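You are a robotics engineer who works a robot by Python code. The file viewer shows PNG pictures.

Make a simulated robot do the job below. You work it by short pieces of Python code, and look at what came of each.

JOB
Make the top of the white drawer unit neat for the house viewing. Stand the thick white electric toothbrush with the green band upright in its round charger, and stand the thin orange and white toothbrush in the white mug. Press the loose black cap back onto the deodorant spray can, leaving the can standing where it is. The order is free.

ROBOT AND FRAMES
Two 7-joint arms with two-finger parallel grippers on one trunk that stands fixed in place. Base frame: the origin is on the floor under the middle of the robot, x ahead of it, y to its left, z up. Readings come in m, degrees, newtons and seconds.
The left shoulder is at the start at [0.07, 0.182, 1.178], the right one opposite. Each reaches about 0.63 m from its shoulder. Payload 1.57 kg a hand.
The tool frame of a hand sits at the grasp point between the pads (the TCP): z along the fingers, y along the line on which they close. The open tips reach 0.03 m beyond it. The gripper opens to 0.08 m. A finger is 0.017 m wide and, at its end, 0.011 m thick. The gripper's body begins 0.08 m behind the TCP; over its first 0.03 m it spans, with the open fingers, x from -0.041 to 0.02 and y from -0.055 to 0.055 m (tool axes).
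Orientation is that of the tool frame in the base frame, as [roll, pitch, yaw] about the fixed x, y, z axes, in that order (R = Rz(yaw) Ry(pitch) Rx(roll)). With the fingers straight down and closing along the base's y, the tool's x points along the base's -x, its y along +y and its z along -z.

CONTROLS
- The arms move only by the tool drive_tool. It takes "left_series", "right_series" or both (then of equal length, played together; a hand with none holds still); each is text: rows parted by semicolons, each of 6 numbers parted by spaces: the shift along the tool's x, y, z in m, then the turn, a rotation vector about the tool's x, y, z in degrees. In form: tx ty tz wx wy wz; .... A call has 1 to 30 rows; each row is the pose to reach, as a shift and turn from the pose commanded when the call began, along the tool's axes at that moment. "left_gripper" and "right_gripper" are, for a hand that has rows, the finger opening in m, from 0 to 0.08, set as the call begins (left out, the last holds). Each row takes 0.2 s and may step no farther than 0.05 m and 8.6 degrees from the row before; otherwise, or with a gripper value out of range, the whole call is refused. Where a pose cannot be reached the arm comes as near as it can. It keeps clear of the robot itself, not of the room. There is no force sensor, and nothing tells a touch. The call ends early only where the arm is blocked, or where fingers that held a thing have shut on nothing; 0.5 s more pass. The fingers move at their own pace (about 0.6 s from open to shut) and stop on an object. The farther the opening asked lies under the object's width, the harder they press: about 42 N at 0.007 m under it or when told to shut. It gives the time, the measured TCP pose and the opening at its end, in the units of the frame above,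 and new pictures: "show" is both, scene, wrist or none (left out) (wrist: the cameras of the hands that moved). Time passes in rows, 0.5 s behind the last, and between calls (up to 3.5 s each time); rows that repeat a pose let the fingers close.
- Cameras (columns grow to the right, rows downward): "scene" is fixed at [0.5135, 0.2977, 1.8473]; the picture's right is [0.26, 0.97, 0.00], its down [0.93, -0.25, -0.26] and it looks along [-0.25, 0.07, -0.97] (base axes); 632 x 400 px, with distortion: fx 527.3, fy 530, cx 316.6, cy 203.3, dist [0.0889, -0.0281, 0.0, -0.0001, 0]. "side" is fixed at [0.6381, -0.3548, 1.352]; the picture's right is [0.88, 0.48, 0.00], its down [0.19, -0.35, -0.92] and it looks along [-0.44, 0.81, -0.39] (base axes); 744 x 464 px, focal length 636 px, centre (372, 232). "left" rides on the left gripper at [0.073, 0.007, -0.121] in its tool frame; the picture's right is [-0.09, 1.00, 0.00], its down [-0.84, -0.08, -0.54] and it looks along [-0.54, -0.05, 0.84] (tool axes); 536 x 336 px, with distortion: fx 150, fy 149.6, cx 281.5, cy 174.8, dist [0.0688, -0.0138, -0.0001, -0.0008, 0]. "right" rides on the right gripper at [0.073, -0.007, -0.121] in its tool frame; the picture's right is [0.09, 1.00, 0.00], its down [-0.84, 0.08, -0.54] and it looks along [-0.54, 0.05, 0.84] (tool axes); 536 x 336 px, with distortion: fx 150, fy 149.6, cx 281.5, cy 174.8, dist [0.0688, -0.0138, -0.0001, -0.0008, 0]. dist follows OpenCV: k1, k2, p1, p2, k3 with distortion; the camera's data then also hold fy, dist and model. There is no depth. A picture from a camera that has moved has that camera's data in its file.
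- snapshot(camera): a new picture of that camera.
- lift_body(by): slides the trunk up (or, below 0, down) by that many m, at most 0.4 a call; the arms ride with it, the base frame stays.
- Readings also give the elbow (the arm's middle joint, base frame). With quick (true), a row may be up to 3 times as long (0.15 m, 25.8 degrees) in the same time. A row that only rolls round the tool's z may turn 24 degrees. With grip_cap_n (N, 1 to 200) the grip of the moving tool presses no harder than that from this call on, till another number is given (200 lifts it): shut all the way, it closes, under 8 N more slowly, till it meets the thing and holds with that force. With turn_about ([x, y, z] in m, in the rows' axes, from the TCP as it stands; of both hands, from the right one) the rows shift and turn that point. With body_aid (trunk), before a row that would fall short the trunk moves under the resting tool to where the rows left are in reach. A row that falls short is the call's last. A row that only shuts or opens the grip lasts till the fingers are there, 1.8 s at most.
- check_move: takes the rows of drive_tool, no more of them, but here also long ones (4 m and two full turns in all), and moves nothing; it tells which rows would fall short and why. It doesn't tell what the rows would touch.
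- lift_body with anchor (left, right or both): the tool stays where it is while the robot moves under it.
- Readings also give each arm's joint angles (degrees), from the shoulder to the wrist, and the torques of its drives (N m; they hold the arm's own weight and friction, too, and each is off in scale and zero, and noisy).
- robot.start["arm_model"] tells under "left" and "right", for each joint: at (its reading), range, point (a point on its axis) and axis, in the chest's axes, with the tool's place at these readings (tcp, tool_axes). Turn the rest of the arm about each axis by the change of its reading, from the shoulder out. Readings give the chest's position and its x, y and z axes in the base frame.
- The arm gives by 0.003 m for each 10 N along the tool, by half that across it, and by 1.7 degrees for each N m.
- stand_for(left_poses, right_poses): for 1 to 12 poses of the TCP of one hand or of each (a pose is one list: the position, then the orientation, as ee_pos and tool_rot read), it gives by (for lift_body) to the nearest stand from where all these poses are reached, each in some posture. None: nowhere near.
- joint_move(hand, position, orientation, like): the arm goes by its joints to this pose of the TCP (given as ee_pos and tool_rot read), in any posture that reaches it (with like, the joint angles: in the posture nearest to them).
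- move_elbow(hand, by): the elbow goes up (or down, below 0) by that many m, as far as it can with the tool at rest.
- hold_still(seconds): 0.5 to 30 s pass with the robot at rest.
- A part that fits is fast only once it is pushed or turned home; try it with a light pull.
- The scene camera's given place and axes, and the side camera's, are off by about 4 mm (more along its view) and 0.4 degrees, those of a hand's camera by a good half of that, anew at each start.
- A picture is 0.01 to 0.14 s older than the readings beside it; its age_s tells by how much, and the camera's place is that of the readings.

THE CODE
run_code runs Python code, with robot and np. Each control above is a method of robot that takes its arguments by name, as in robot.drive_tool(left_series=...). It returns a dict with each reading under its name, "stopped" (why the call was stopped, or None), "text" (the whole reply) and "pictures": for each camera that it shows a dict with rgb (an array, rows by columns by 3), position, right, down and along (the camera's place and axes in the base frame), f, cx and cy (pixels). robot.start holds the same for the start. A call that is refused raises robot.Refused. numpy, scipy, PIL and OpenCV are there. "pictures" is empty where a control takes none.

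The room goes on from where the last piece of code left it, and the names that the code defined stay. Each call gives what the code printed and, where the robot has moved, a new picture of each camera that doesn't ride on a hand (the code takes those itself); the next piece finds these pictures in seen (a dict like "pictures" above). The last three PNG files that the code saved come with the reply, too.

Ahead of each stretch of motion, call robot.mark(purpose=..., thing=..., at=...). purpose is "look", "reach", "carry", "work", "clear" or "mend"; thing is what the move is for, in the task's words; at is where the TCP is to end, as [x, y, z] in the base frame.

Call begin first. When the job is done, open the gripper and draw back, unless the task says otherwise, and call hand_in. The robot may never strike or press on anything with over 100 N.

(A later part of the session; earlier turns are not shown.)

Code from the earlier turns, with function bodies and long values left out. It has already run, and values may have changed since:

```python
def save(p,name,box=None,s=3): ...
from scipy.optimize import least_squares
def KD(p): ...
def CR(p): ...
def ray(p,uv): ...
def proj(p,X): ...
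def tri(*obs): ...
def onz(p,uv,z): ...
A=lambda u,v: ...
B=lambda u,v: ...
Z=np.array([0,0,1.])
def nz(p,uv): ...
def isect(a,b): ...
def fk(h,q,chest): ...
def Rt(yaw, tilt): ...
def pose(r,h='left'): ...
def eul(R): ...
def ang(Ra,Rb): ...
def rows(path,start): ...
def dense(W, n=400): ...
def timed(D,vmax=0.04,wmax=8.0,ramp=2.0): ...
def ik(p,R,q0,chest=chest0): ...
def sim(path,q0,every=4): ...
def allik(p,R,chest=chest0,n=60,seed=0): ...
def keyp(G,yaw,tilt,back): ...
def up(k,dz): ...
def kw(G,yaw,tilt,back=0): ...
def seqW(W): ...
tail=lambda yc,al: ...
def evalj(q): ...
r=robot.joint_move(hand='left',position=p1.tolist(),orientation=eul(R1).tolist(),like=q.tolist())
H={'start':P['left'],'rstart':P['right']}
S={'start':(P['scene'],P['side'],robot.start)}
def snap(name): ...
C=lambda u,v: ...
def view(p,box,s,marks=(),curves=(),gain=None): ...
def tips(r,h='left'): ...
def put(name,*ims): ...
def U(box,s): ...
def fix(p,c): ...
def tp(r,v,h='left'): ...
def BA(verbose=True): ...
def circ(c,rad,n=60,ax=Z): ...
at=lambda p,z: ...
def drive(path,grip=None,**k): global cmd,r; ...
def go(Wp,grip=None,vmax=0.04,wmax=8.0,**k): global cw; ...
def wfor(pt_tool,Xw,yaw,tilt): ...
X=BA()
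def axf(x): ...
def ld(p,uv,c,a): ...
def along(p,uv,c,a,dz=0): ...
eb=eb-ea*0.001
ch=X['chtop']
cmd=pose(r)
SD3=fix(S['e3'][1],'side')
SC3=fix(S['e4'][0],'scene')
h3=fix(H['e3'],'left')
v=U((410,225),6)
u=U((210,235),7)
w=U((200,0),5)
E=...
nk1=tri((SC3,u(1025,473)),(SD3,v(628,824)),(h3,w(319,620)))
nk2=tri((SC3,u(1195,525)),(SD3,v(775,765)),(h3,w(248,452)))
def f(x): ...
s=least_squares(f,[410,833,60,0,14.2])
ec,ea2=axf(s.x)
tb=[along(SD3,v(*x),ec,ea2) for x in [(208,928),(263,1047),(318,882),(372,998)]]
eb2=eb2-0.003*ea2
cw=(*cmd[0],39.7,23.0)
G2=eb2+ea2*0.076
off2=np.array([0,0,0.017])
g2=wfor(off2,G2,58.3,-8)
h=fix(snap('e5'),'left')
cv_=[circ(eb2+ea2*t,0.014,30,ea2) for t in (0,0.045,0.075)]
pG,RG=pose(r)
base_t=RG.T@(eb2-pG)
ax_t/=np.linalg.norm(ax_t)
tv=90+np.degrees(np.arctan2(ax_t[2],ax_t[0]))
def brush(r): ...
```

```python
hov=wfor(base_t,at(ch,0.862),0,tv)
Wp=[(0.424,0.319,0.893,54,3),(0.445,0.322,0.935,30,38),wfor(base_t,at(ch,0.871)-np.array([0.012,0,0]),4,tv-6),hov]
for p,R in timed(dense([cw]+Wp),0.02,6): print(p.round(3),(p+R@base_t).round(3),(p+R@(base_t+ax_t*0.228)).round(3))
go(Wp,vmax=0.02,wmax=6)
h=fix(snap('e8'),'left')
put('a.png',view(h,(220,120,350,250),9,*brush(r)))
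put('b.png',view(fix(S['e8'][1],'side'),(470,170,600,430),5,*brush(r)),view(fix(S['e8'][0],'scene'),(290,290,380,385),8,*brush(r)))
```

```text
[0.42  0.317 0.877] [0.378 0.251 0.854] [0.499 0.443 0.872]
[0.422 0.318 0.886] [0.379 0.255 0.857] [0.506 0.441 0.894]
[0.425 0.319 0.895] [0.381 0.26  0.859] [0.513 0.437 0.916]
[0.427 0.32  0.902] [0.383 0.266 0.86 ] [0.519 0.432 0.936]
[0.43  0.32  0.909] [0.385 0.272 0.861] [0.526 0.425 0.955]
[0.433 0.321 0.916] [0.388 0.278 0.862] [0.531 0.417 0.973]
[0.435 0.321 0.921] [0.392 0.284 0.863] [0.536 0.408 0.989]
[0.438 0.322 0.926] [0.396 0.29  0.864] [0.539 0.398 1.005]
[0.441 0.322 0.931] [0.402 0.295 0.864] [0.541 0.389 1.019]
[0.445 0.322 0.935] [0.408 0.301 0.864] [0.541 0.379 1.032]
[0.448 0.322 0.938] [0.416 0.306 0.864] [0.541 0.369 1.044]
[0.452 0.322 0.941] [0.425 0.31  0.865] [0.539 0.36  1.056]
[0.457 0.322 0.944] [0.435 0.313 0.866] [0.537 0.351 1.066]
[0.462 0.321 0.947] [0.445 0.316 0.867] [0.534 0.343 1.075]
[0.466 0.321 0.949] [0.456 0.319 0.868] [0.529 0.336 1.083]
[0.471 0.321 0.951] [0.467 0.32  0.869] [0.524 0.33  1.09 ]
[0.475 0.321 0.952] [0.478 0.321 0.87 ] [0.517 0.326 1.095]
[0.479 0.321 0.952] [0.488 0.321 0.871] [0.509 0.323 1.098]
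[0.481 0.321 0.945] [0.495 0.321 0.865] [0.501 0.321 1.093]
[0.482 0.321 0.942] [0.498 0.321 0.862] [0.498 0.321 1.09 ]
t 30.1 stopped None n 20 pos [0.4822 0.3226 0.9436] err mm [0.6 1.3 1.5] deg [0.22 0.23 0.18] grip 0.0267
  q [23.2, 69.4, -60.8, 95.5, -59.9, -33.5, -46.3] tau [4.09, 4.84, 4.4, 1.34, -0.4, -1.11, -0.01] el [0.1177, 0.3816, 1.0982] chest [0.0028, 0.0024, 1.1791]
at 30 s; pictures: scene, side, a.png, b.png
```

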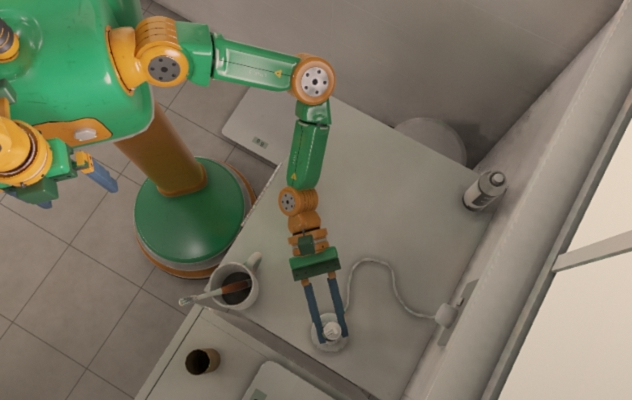

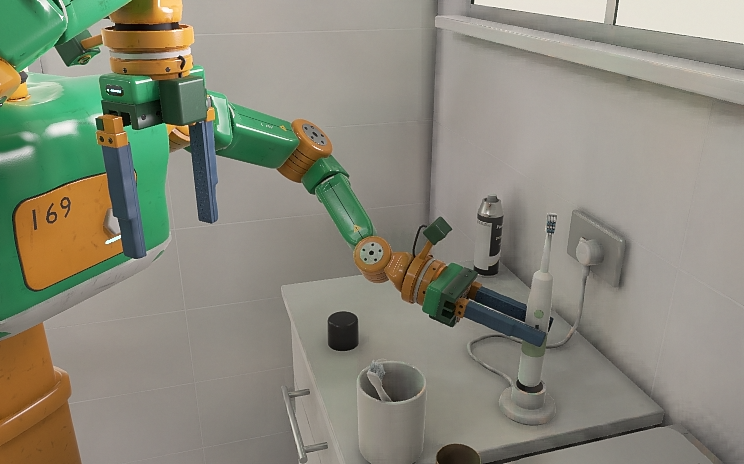

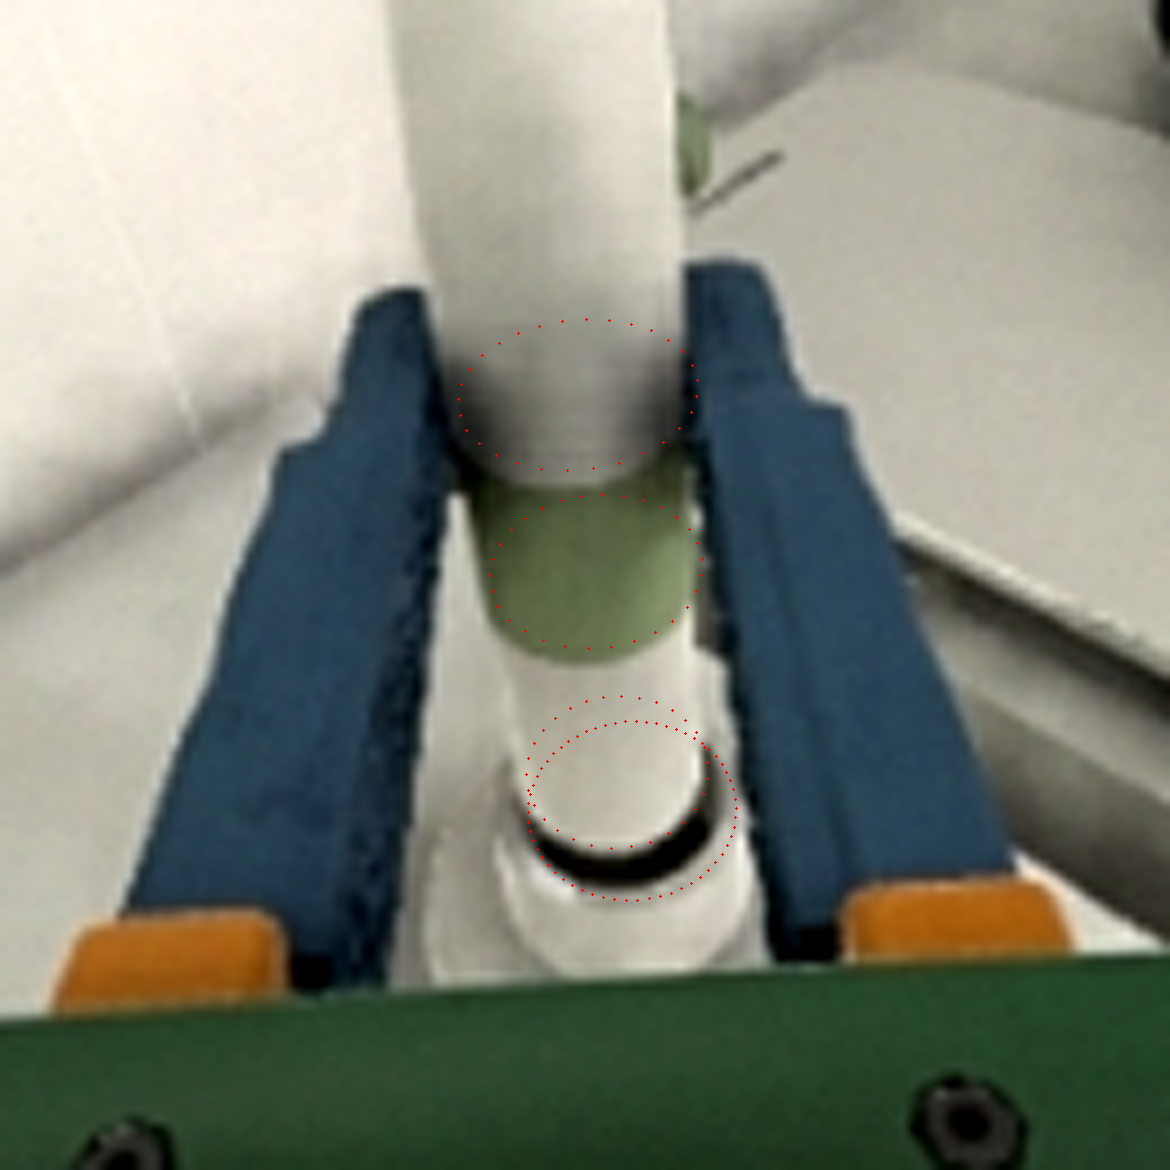

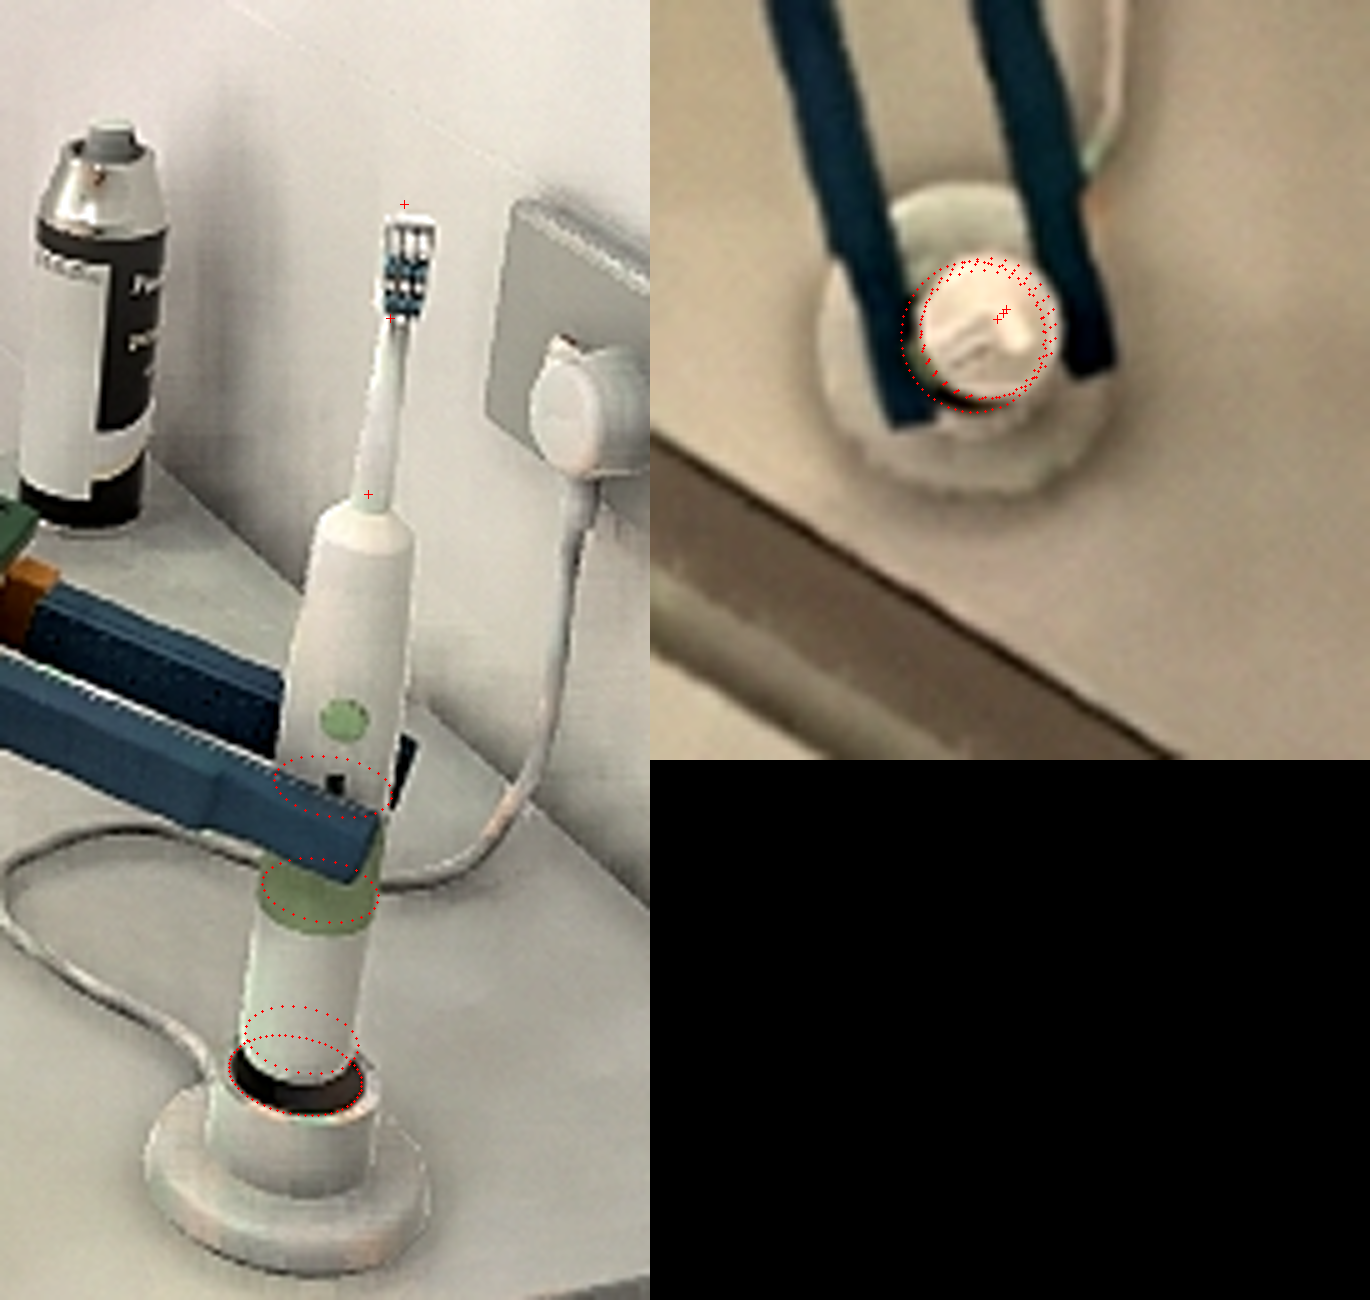

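```python
cv_=[circ(at(ch,z),0.0163,40) for z in (0.8535,0.832,0.824)]
put('a.png',view(fix(H['e1'],'left'),(370,55,460,135),8,[],cv_),view(fix(H['e5'],'left'),(335,80,410,150),9,[],cv_))
put('b.png',view(fix(S['e8'][1],'side'),(505,360,555,410),14),view(fix(H['e8'],'left'),(265,185,315,235),14))
```

```text
at 30 s; pictures: a.png, b.png
```

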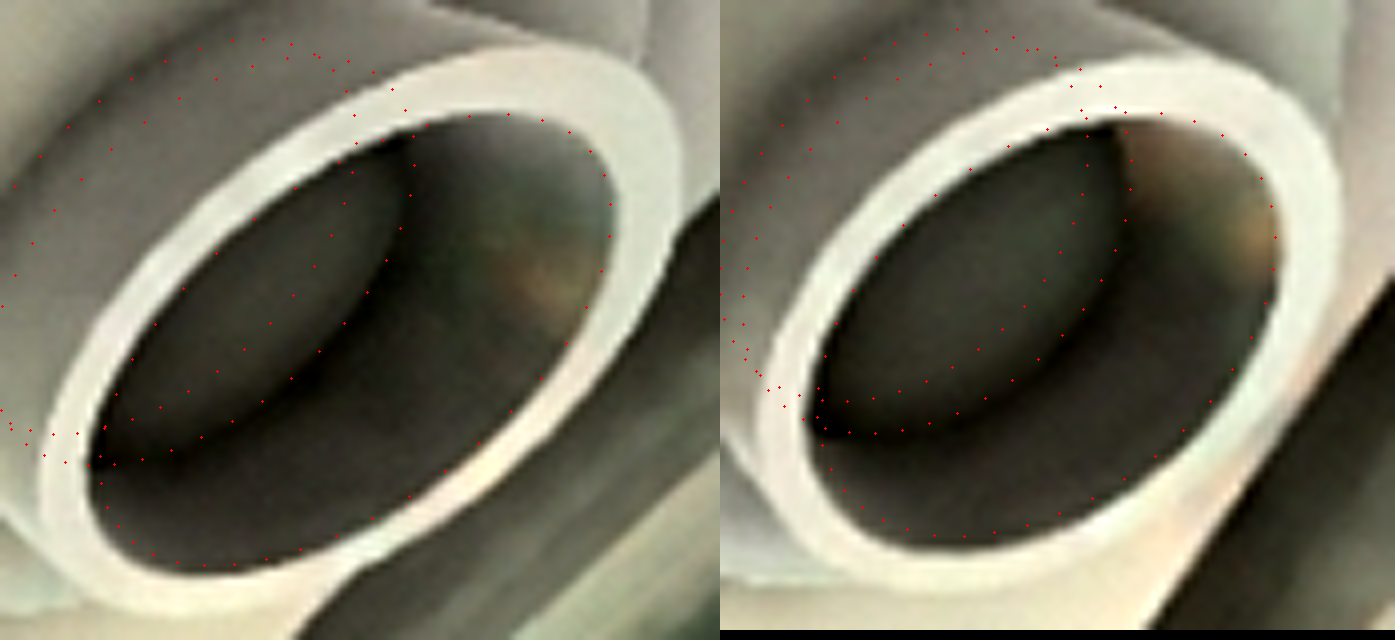

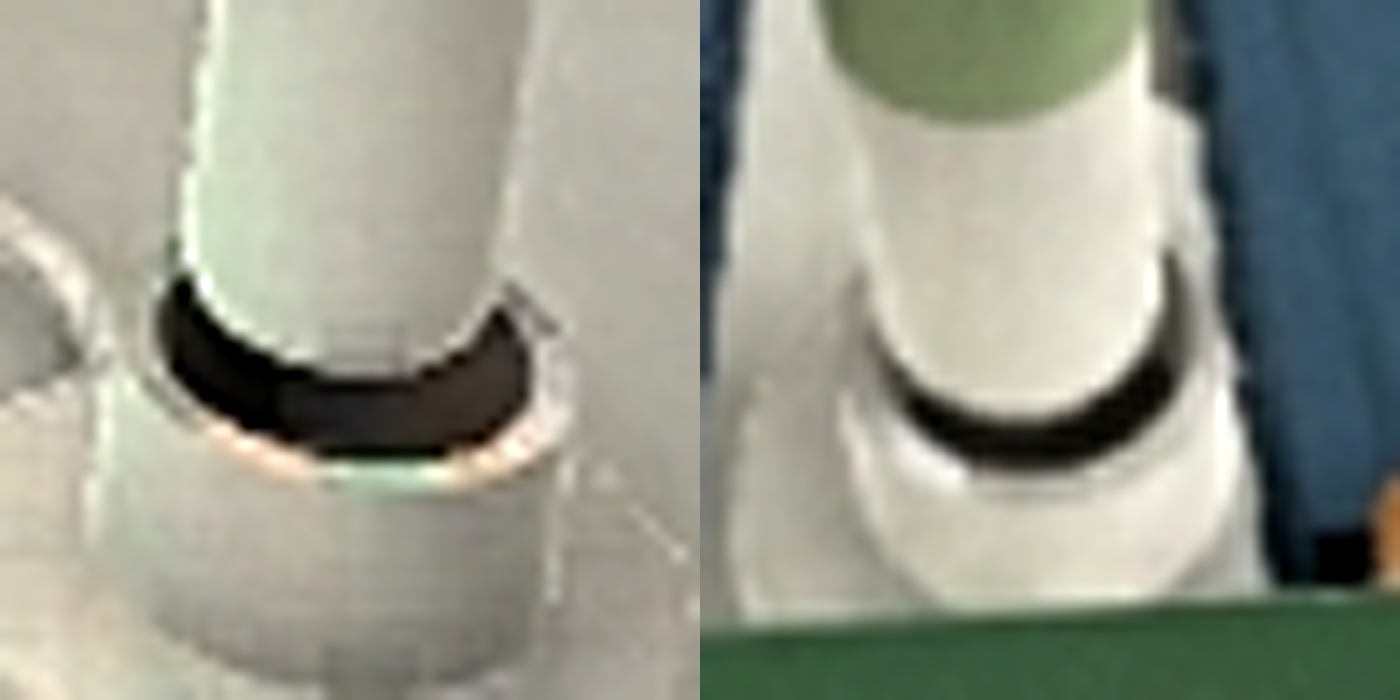

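```python
fin=(hov[0]+0.0001,hov[1],hov[2]-0.0305,0,tv+0.5)
go([(hov[0]+0.0001,hov[1],hov[2]-0.006,0,tv+0.5),fin],vmax=0.007)
h=fix(snap('e9'),'left')
put('a.png',view(h,(220,120,350,250),7,*brush(r)))
put('b.png',view(fix(S['e9'][1],'side'),(470,200,600,430),5,*brush(r)),view(fix(S['e9'][0],'scene'),(290,290,380,385),8,*brush(r)))
```

```text
t 31.5 stopped None n 6 pos [0.4817 0.3221 0.9137] err mm [-0.   0.8  2.1] deg [ 0.11 -0.37  0.09] grip 0.0267
  q [24.1, 63.8, -65.2, 86.3, -70.6, -35.7, -36.3] tau [1.95, 3.69, 1.46, 0.34, 0.16, 0.39, 0.01] el [0.1252, 0.3662, 1.0768] chest [0.0013, 0.0018, 1.179]
at 31 s; pictures: scene, side, a.png, b.png
```

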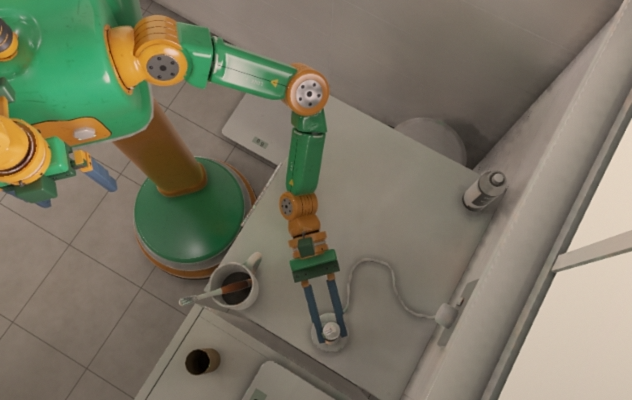

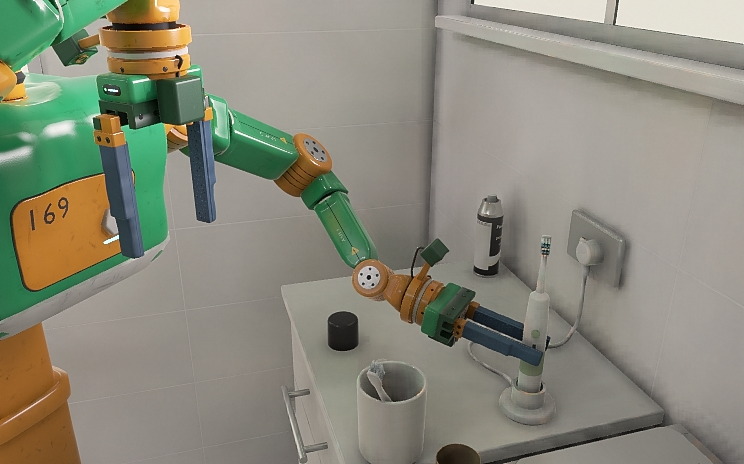

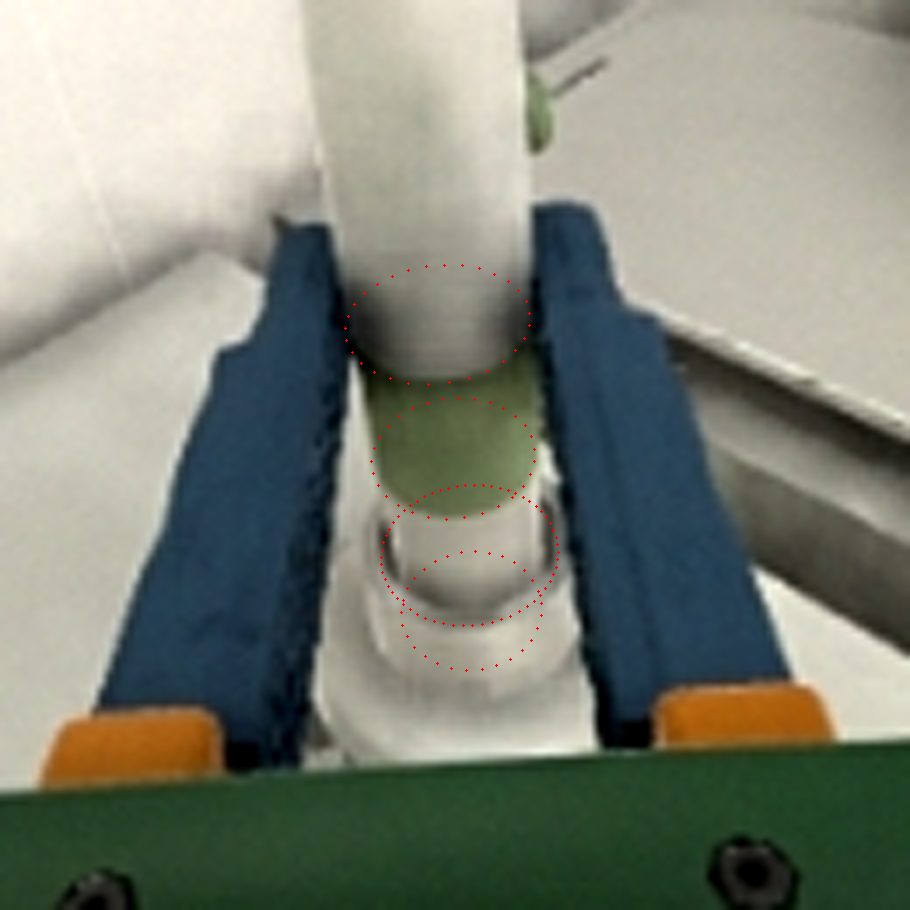

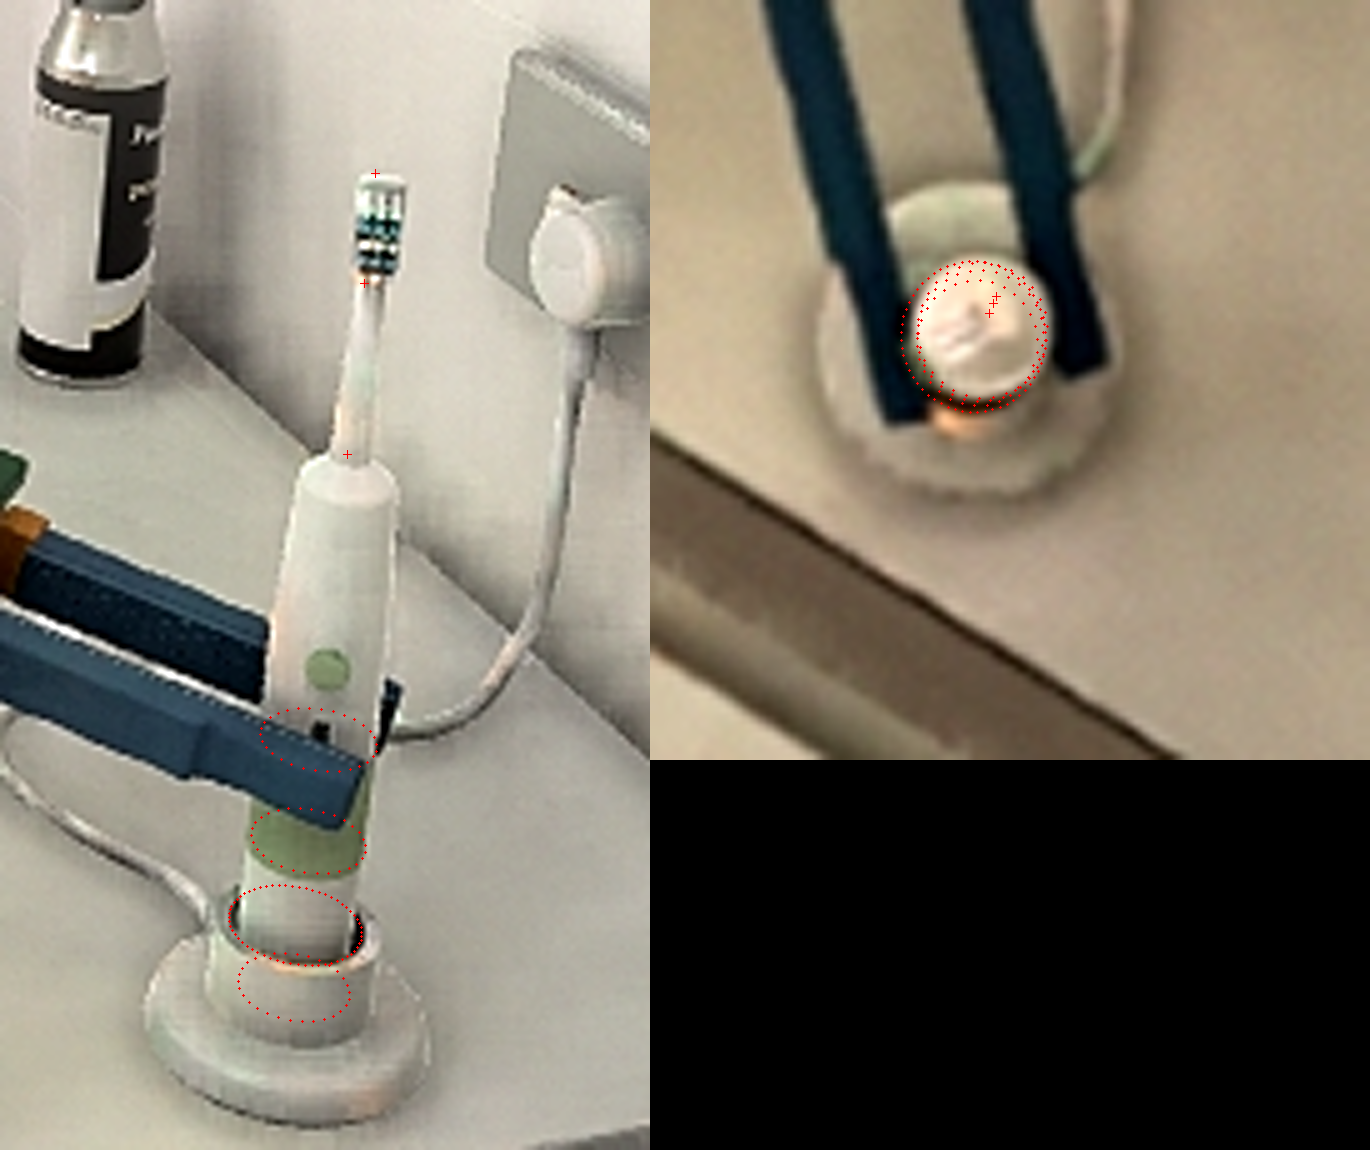

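```python
cap=at(X['captop'],0.843); off3=np.array([0,0,0.010]); can=np.array([0.3238,0.6682,0.934])
g3=wfor(off3,cap,-3,47)
Wc=[(0.41,0.322,0.925,0,78),(0.27,0.335,0.925,-2,56),(g3[0]+0.003,g3[1],g3[2]+0.035,-3,47),g3]
dz=0.843-0.8175
Wn=[(g3[0]+0.005,g3[1]+0.01,0.89,0,47),wfor(off3,(0.285,0.53,0.99),32,47),wfor(off3,at(can,0.985+dz)-np.array([0.015,0.04,0]),53,47),wfor(off3,at(can,0.976+dz),57,47)]
path=timed(dense([cw]+Wc));pathn=timed(dense([g3]+Wn))
c=robot.check_move(left_series=rows(path+pathn+seqW([wfor(off3,at(can,0.922+dz),57,47)]),cmd))['text'];print(len(path),len(pathn),c)
sim(path+pathn,r['left_joint angles'],2)
if c.startswith('every'):
    robot.mark(purpose='clear',thing='thick white electric toothbrush with the green band',at=cmd[0].tolist())
    drive([cmd],grip=0.072)
    snap('e10')
    put('b.png',view(fix(S['e10'][1],'side'),(470,200,600,430),4),view(fix(H['e10'],'left'),(200,0,360,240),4))
```

```text
10 13 every row is in reach
0 [0.467 0.321 0.915] [ 22.  67. -66.  91. -70. -38. -37.] el [0.117 0.376 1.085] wr [0.26  0.321 0.951] err 0.0
2 [0.394 0.323 0.925] [ 12.  82. -71. 111. -67. -50. -37.] el [0.088 0.397 1.133] wr [0.189 0.323 0.973] err 0.0
4 [0.316 0.33  0.925] [  6. 101. -78. 127. -67. -52. -33.] el [0.073 0.401 1.2  ] wr [0.127 0.334 1.016] err 0.0
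6 [0.24  0.337 0.916] [ -0. 113. -88. 133. -75. -52. -26.] el [0.071 0.392 1.244] wr [0.076 0.345 1.047] err 0.0
8 [0.205 0.34  0.861] [ -3. 101. -92. 123. -77. -54. -27.] el [0.07  0.401 1.199] wr [0.051 0.348 1.005] err 0.0
10 [0.206 0.342 0.864] [ -3. 102. -92. 123. -76. -55. -27.] el [0.07  0.401 1.202] wr [0.052 0.348 1.007] err 0.0
12 [0.221 0.375 0.922] [ -2. 119. -90. 132. -74. -51. -17.] el [0.072 0.384 1.267] wr [0.068 0.361 1.065] err 0.0
14 [0.245 0.432 0.96 ] [  1. 130. -83. 128. -70. -40.  -1.] el [0.071 0.364 1.303] wr [0.096 0.392 1.103] err 0.0
16 [0.269 0.496 0.987] [  1. 133. -74. 117. -64. -27.  12.] el [0.073 0.358 1.311] wr [0.131 0.428 1.13 ] err 0.0
18 [0.288 0.56  1.007] [ -6. 132. -63. 103. -53. -15.  19.] el [0.094 0.359 1.308] wr [0.17  0.462 1.15 ] err 0.0
20 [0.305 0.626 1.017] [-20. 127. -49.  80. -44.  -0.  26.] el [0.124 0.368 1.283] wr [0.214 0.502 1.16 ] err 0.0
22 [0.32  0.662 1.008] [-32. 116. -31.  58. -45.  12.  22.] el [0.132 0.384 1.241] wr [0.236 0.533 1.151] err 0.0
t 32.3 stopped None n 1 pos [0.4822 0.3223 0.912 ] err mm [0.5 1.  0.4] deg [ 0.02  0.03 -0.  ] grip 0.0725
  q [23.8, 63.9, -65.2, 86.6, -70.4, -35.8, -36.4] tau [3.74, 5.17, 3.71, 0.68, -0.29, -0.86, 0.04] el [0.1252, 0.3662, 1.0768] chest [0.0038, 0.0024, 1.1787]
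at 32 s; pictures: scene, side, b.png
```

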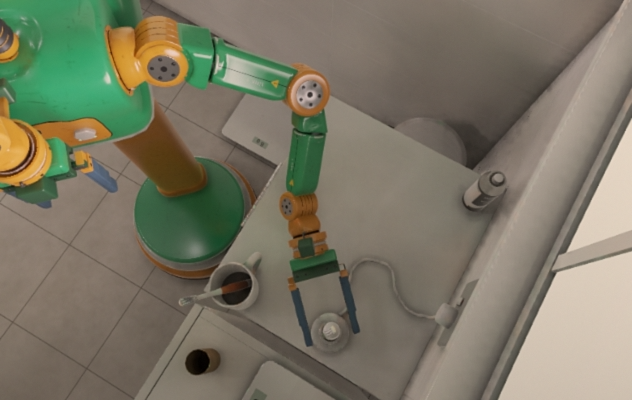

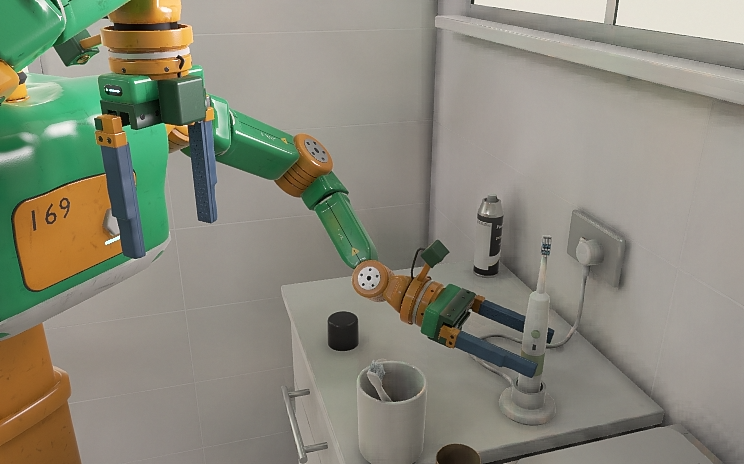

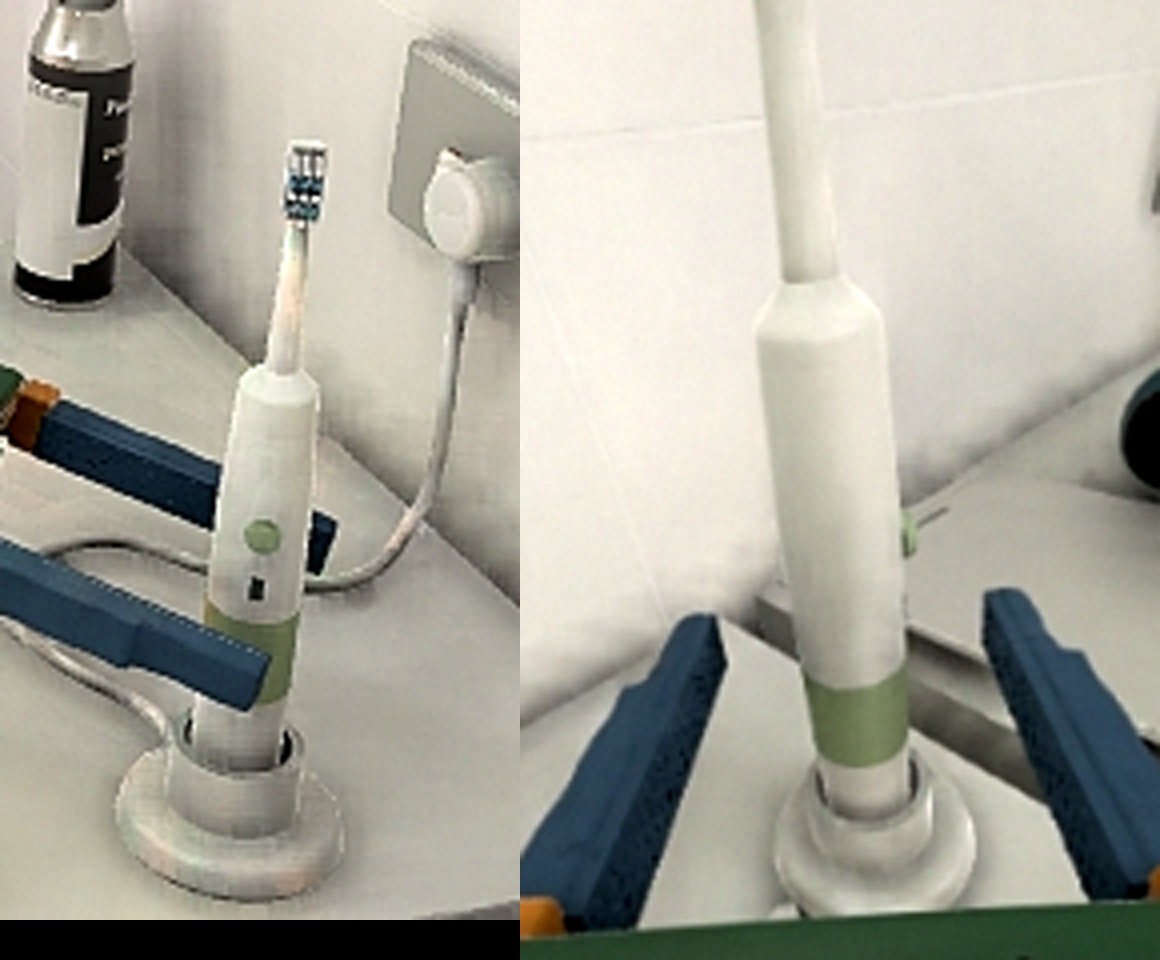

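```python
robot.mark(purpose='reach',thing='loose black cap',at=list(map(float,g3[:3])))
go(Wc,vmax=0.032)
h=fix(snap('c1'),'left')
cv_=[circ(at(cap,z),0.0228) for z in (0.8175,0.859)]
put('a.png',view(h,(220,120,350,240),8,tips(r),cv_))
put('b.png',view(fix(S['c1'][1],'side'),(290,280,390,370),8,tips(r),cv_),view(fix(S['c1'][0],'scene'),(265,150,345,220),8,tips(r),cv_))
pathn=timed(dense([g3]+Wn))
print(robot.check_move(left_series=rows(pathn+seqW([wfor(off3,at(can,0.922+dz),57,47)]),cmd))['text'])
```

```text
t 35.7 stopped None n 12 pos [0.2048 0.341  0.8487] err mm [ 0.2  1.3 -1.1] deg [-0.27  0.01 -0.09] grip 0.0725
  q [-6.5, 98.2, -89.3, 120.0, -76.7, -55.0, -27.2] tau [0.69, 6.04, 0.46, 0.61, -0.29, -0.76, 0.03] el [0.0713, 0.4007, 1.1883] chest [0.0011, 0.0033, 1.1776]
every row is in reach
at 36 s; pictures: scene, side, a.png, b.png
```

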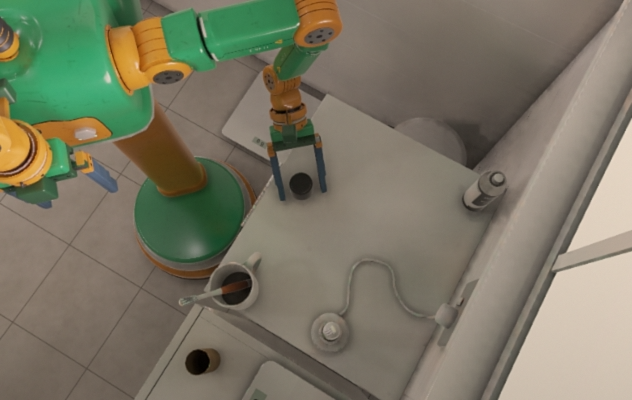

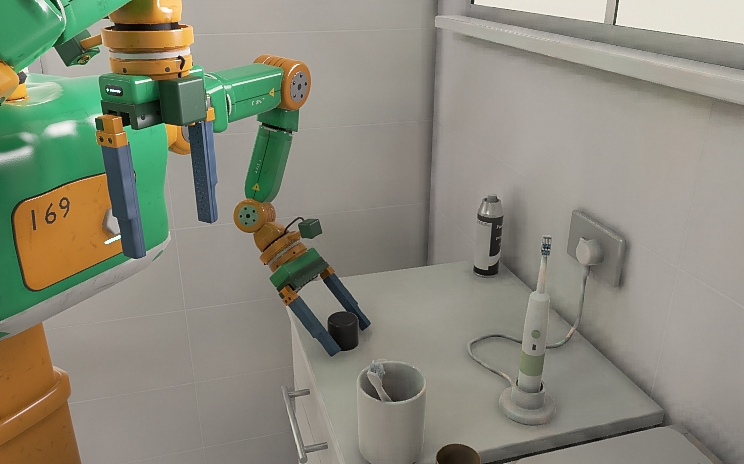

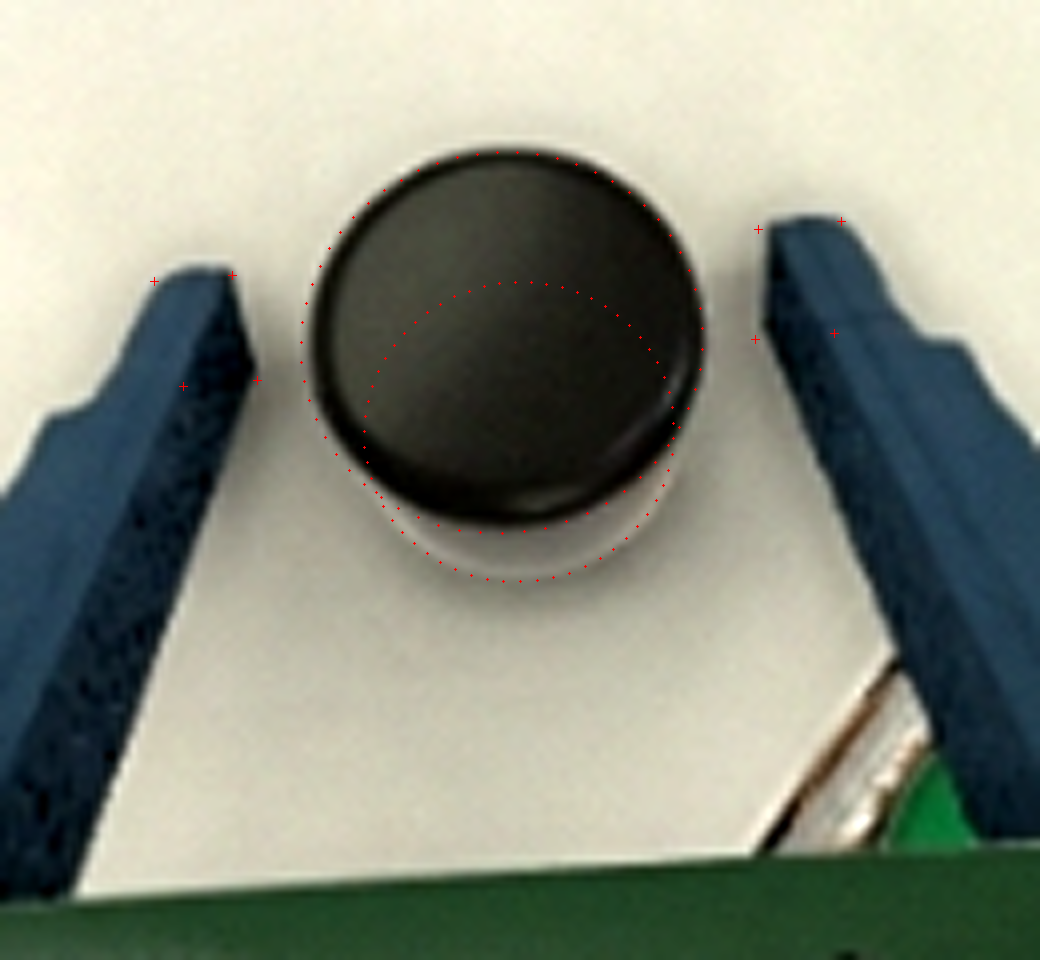

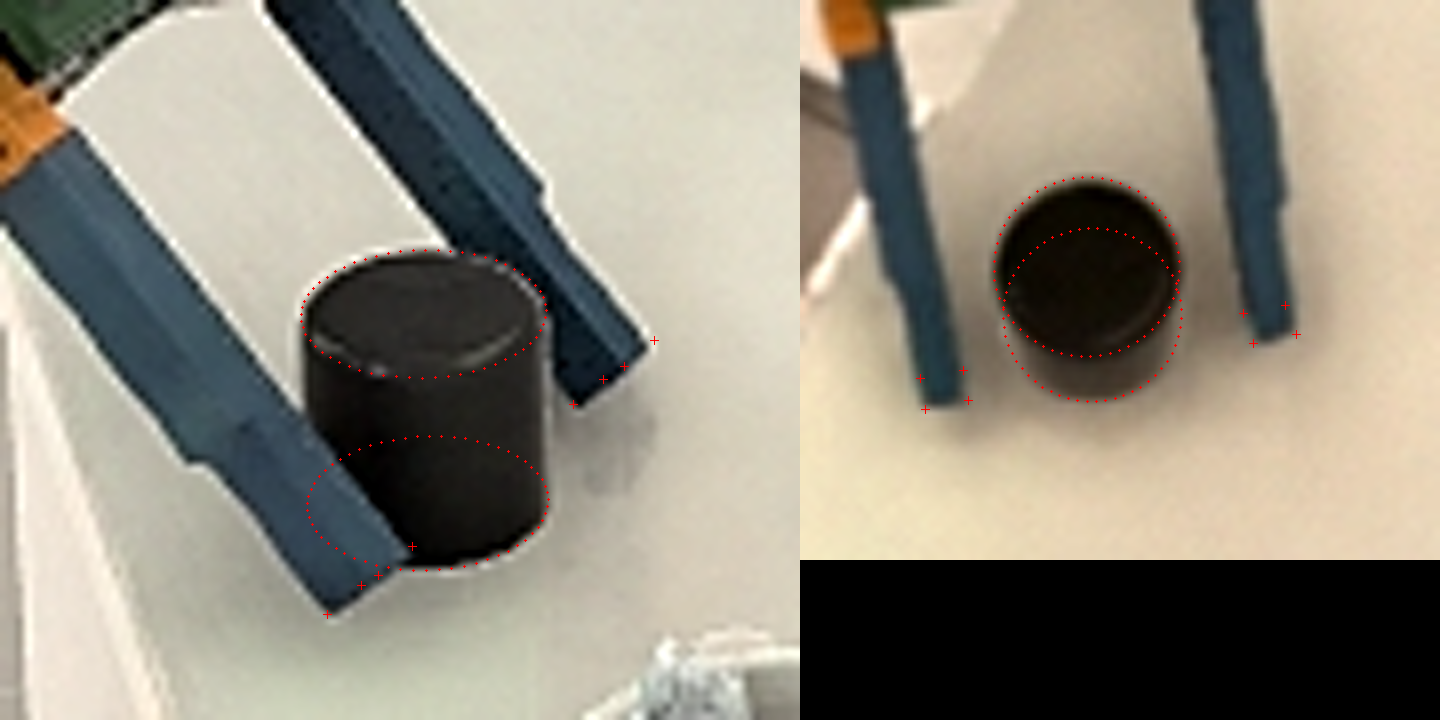

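```python
drive([cmd,cmd],grip=0.0)
snap('c2');pG,RG=pose(r)
assert 0.039<r['left_grip_width']<0.048
capb_t=RG.T@(at(cap,0.8175)-pG); up_t=RG.T@Z; print(capb_t,up_t); capb_t[1]=0; up_t[1]=0
tc=np.degrees(np.arctan2(up_t[0],-up_t[2]));print(tc)
yc=66
Wn=[(g3[0]+0.005,g3[1]+0.012,0.89,2,47),wfor(capb_t,(0.275,0.52,0.962),45,tc),wfor(capb_t,at(can,0.982)-np.array([0.016,0.042,0]),yc,tc)]
robot.mark(purpose='carry',thing='loose black cap',at=list(map(float,wfor(capb_t,can,yc,tc)[:3])))
go(Wn,vmax=0.032,wmax=7)
h=fix(snap('c3'),'left')
def capcan(r):
    p,R=pose(r)
    return [at(can,0.9684)],[circ(p+R@(capb_t+up_t*t),0.0226,50,R@up_t) for t in (0,0.0415)]+[circ(at(can,z),rr,40) for z,rr in ((0.8185,0.0228),(0.934,0.0228),(0.9684,0.007))]
put('a.png',view(h,(220,80,350,220),8,*capcan(r)))
put('b.png',view(fix(S['c3'][1],'side'),(440,150,530,290),8,*capcan(r)),view(fix(S['c3'][0],'scene'),(440,140,530,220),8,*capcan(r)))
```

```text
t 36.9 stopped None n 2 pos [0.2047 0.3414 0.8485] err mm [ 0.1  1.7 -1.3] deg [-0.06  0.1  -0.07] grip 0.0468
  q [-6.5, 98.3, -89.3, 120.1, -76.3, -54.9, -27.6] tau [0.53, 6.71, 0.39, 0.89, -0.21, -0.84, -0.03] el [0.0696, 0.3998, 1.1865] chest [0.0011, 0.0034, 1.1776]
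[-0.0177  0.0017  0.0265] [ 0.7302  0.0012 -0.6833]
46.90004353732217
t 40.7 stopped None n 13 pos [0.306  0.6195 1.013 ] err mm [ 1.2 -0.1 -0. ] deg [ 0.02  0.29 -0.01] grip 0.0469
  q [-38.3, 139.3, -48.2, 84.1, 3.4, -3.8, 6.1] tau [3.07, 6.24, -0.39, -2.71, -0.08, -0.84, -0.05] el [0.1802, 0.34, 1.2917] chest [0.0019, 0.0023, 1.1771]
at 41 s; pictures: scene, side, a.png, b.png
```

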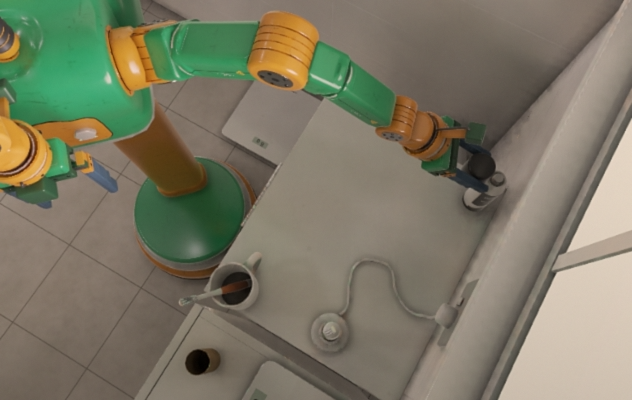

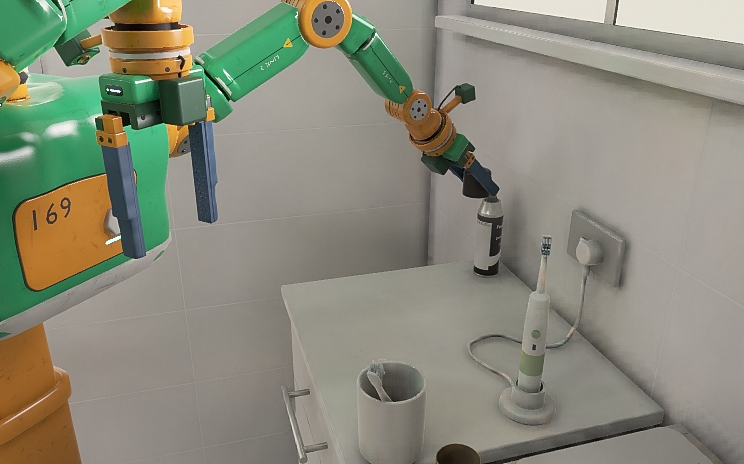

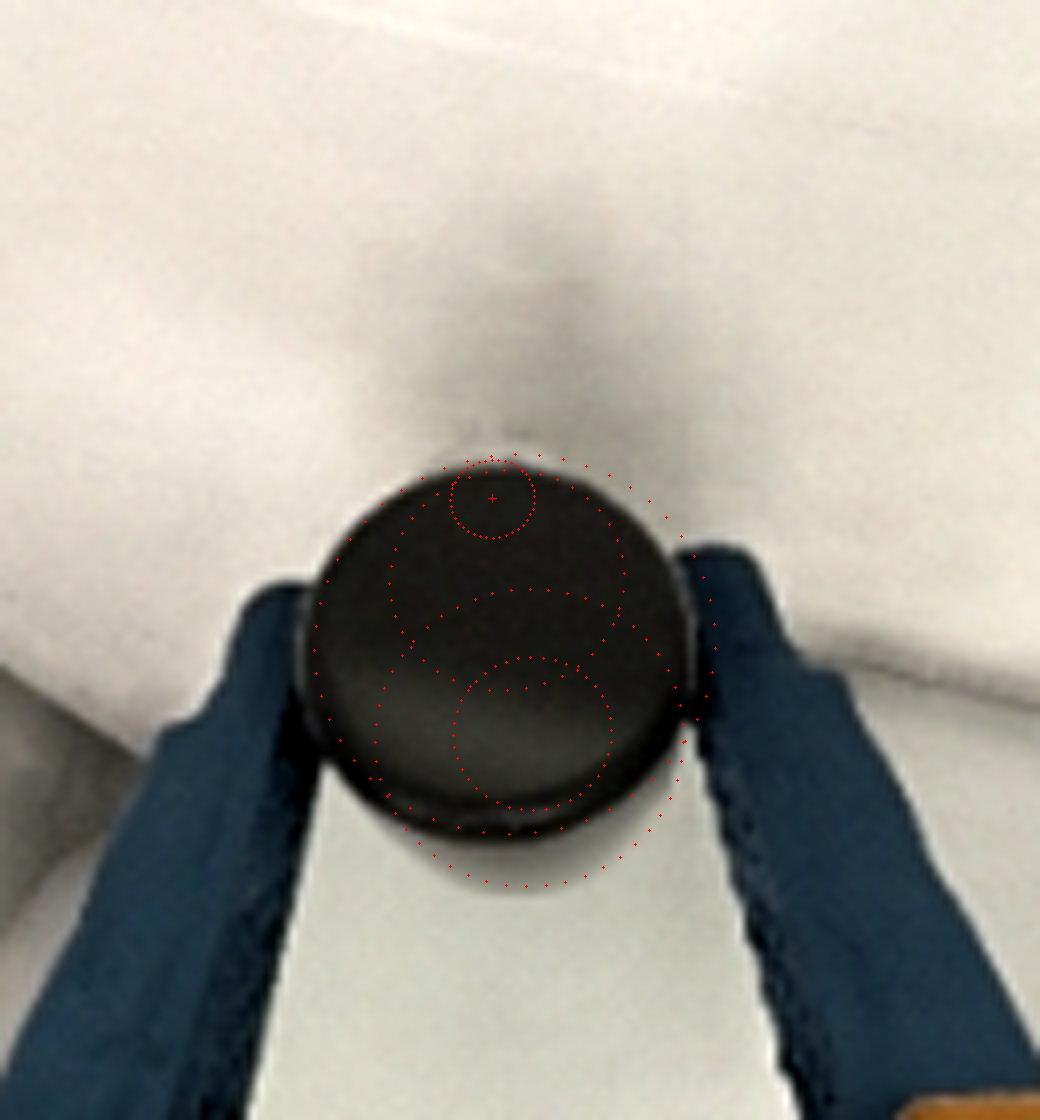

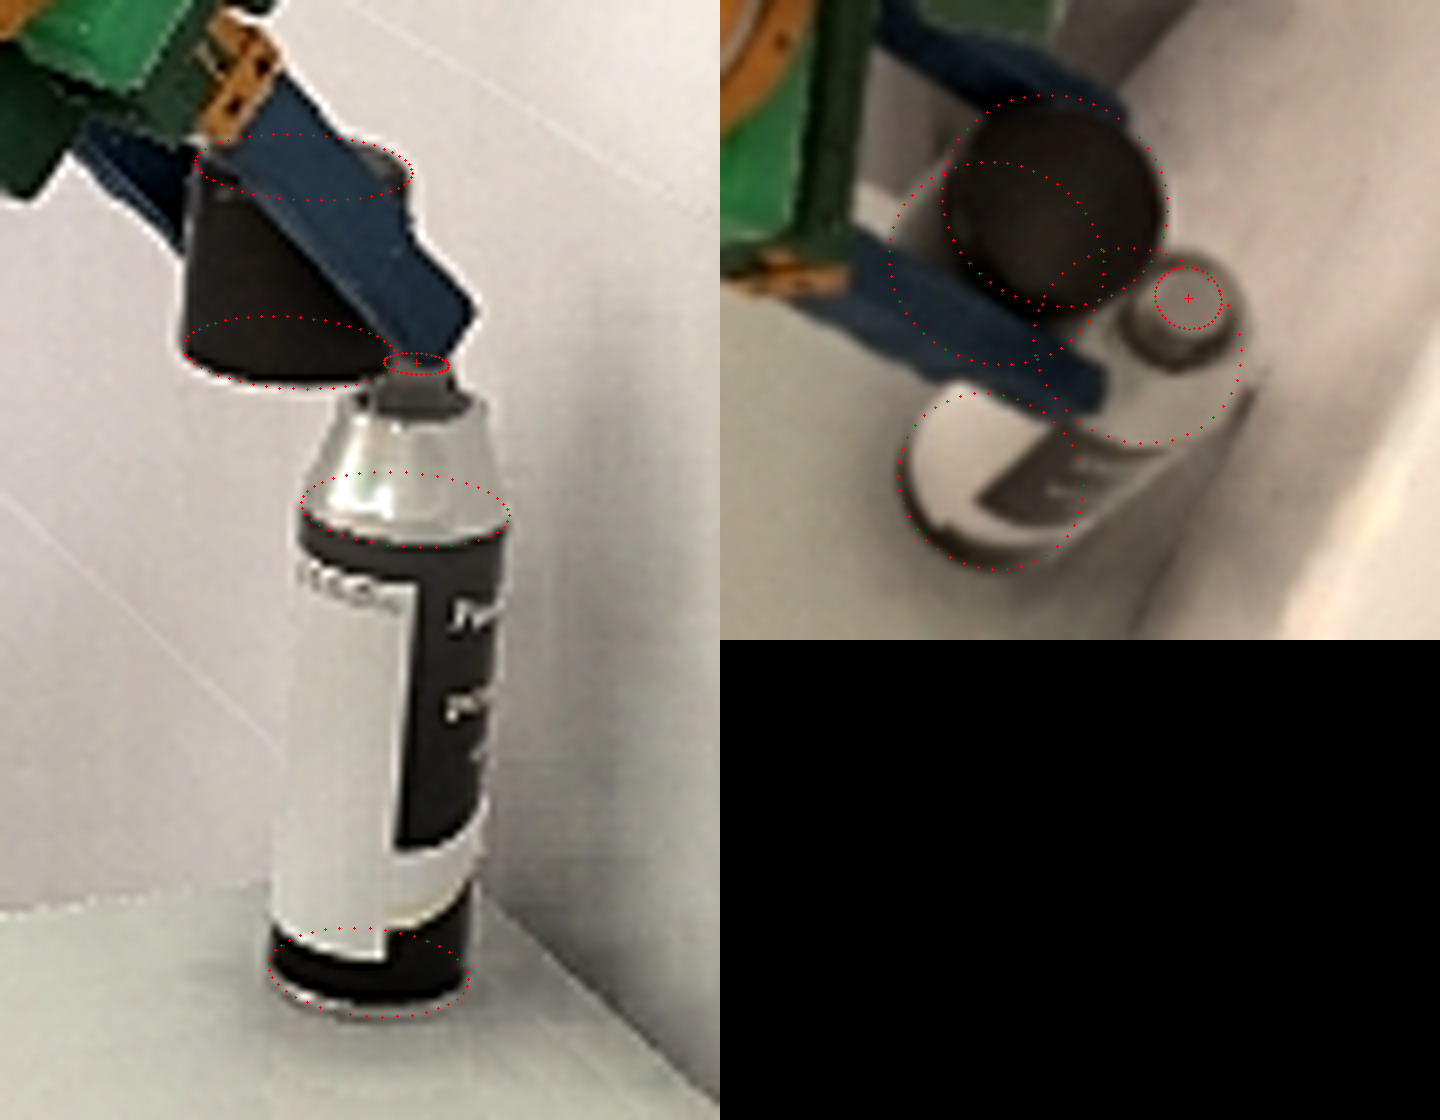

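```python
def snap(name):
    rr=robot.snapshot(camera='left');H[name]=rr['pictures']['left']
    S[name]=(robot.snapshot(camera='scene')['pictures']['scene'],robot.snapshot(camera='side')['pictures']['side'],rr if 'left_ee_pos' in rr else r)
    return H[name]
can=np.array([0.3236,0.6682,0.934]); aim=can-np.array([0.0003,0.0003,0])
print(robot.check_move(left_series=rows(seqW([wfor(capb_t,at(aim,z),yc,tc) for z in (0.975,0.95,0.915)]),cmd))['text'])
go([wfor(capb_t,at(aim,0.974),yc,tc),wfor(capb_t,at(aim,0.954),yc,tc)],vmax=0.012)
h=fix(snap('c4'),'left');rr=S['c4'][2];print(pose(rr)[0])
put('b.png',view(fix(S['c4'][1],'side'),(460,165,530,245),10,*capcan(rr)),view(fix(S['c4'][0],'scene'),(455,145,530,220),10,*capcan(rr)))
put('a.png',view(fix(S['c4'][1],'side'),(460,165,530,245),10),view(fix(S['c4'][0],'scene'),(455,145,530,220),10))
```

```text
every row is in reach
t 43.2 stopped None n 8 pos [0.3196 0.6615 0.9842] err mm [-0.7  0.2 -0.8] deg [0.23 0.27 0.17] grip 0.0469
  q [-54.8, 128.0, -36.6, 58.9, 3.1, 5.3, 5.9] tau [3.41, 6.18, -0.73, -2.92, 0.03, -0.78, 0.05] el [0.1809, 0.3624, 1.2352] chest [0.002, 0.0027, 1.1771]
[0.3196 0.6615 0.9842]
at 43 s; pictures: scene, side, b.png, a.png
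```

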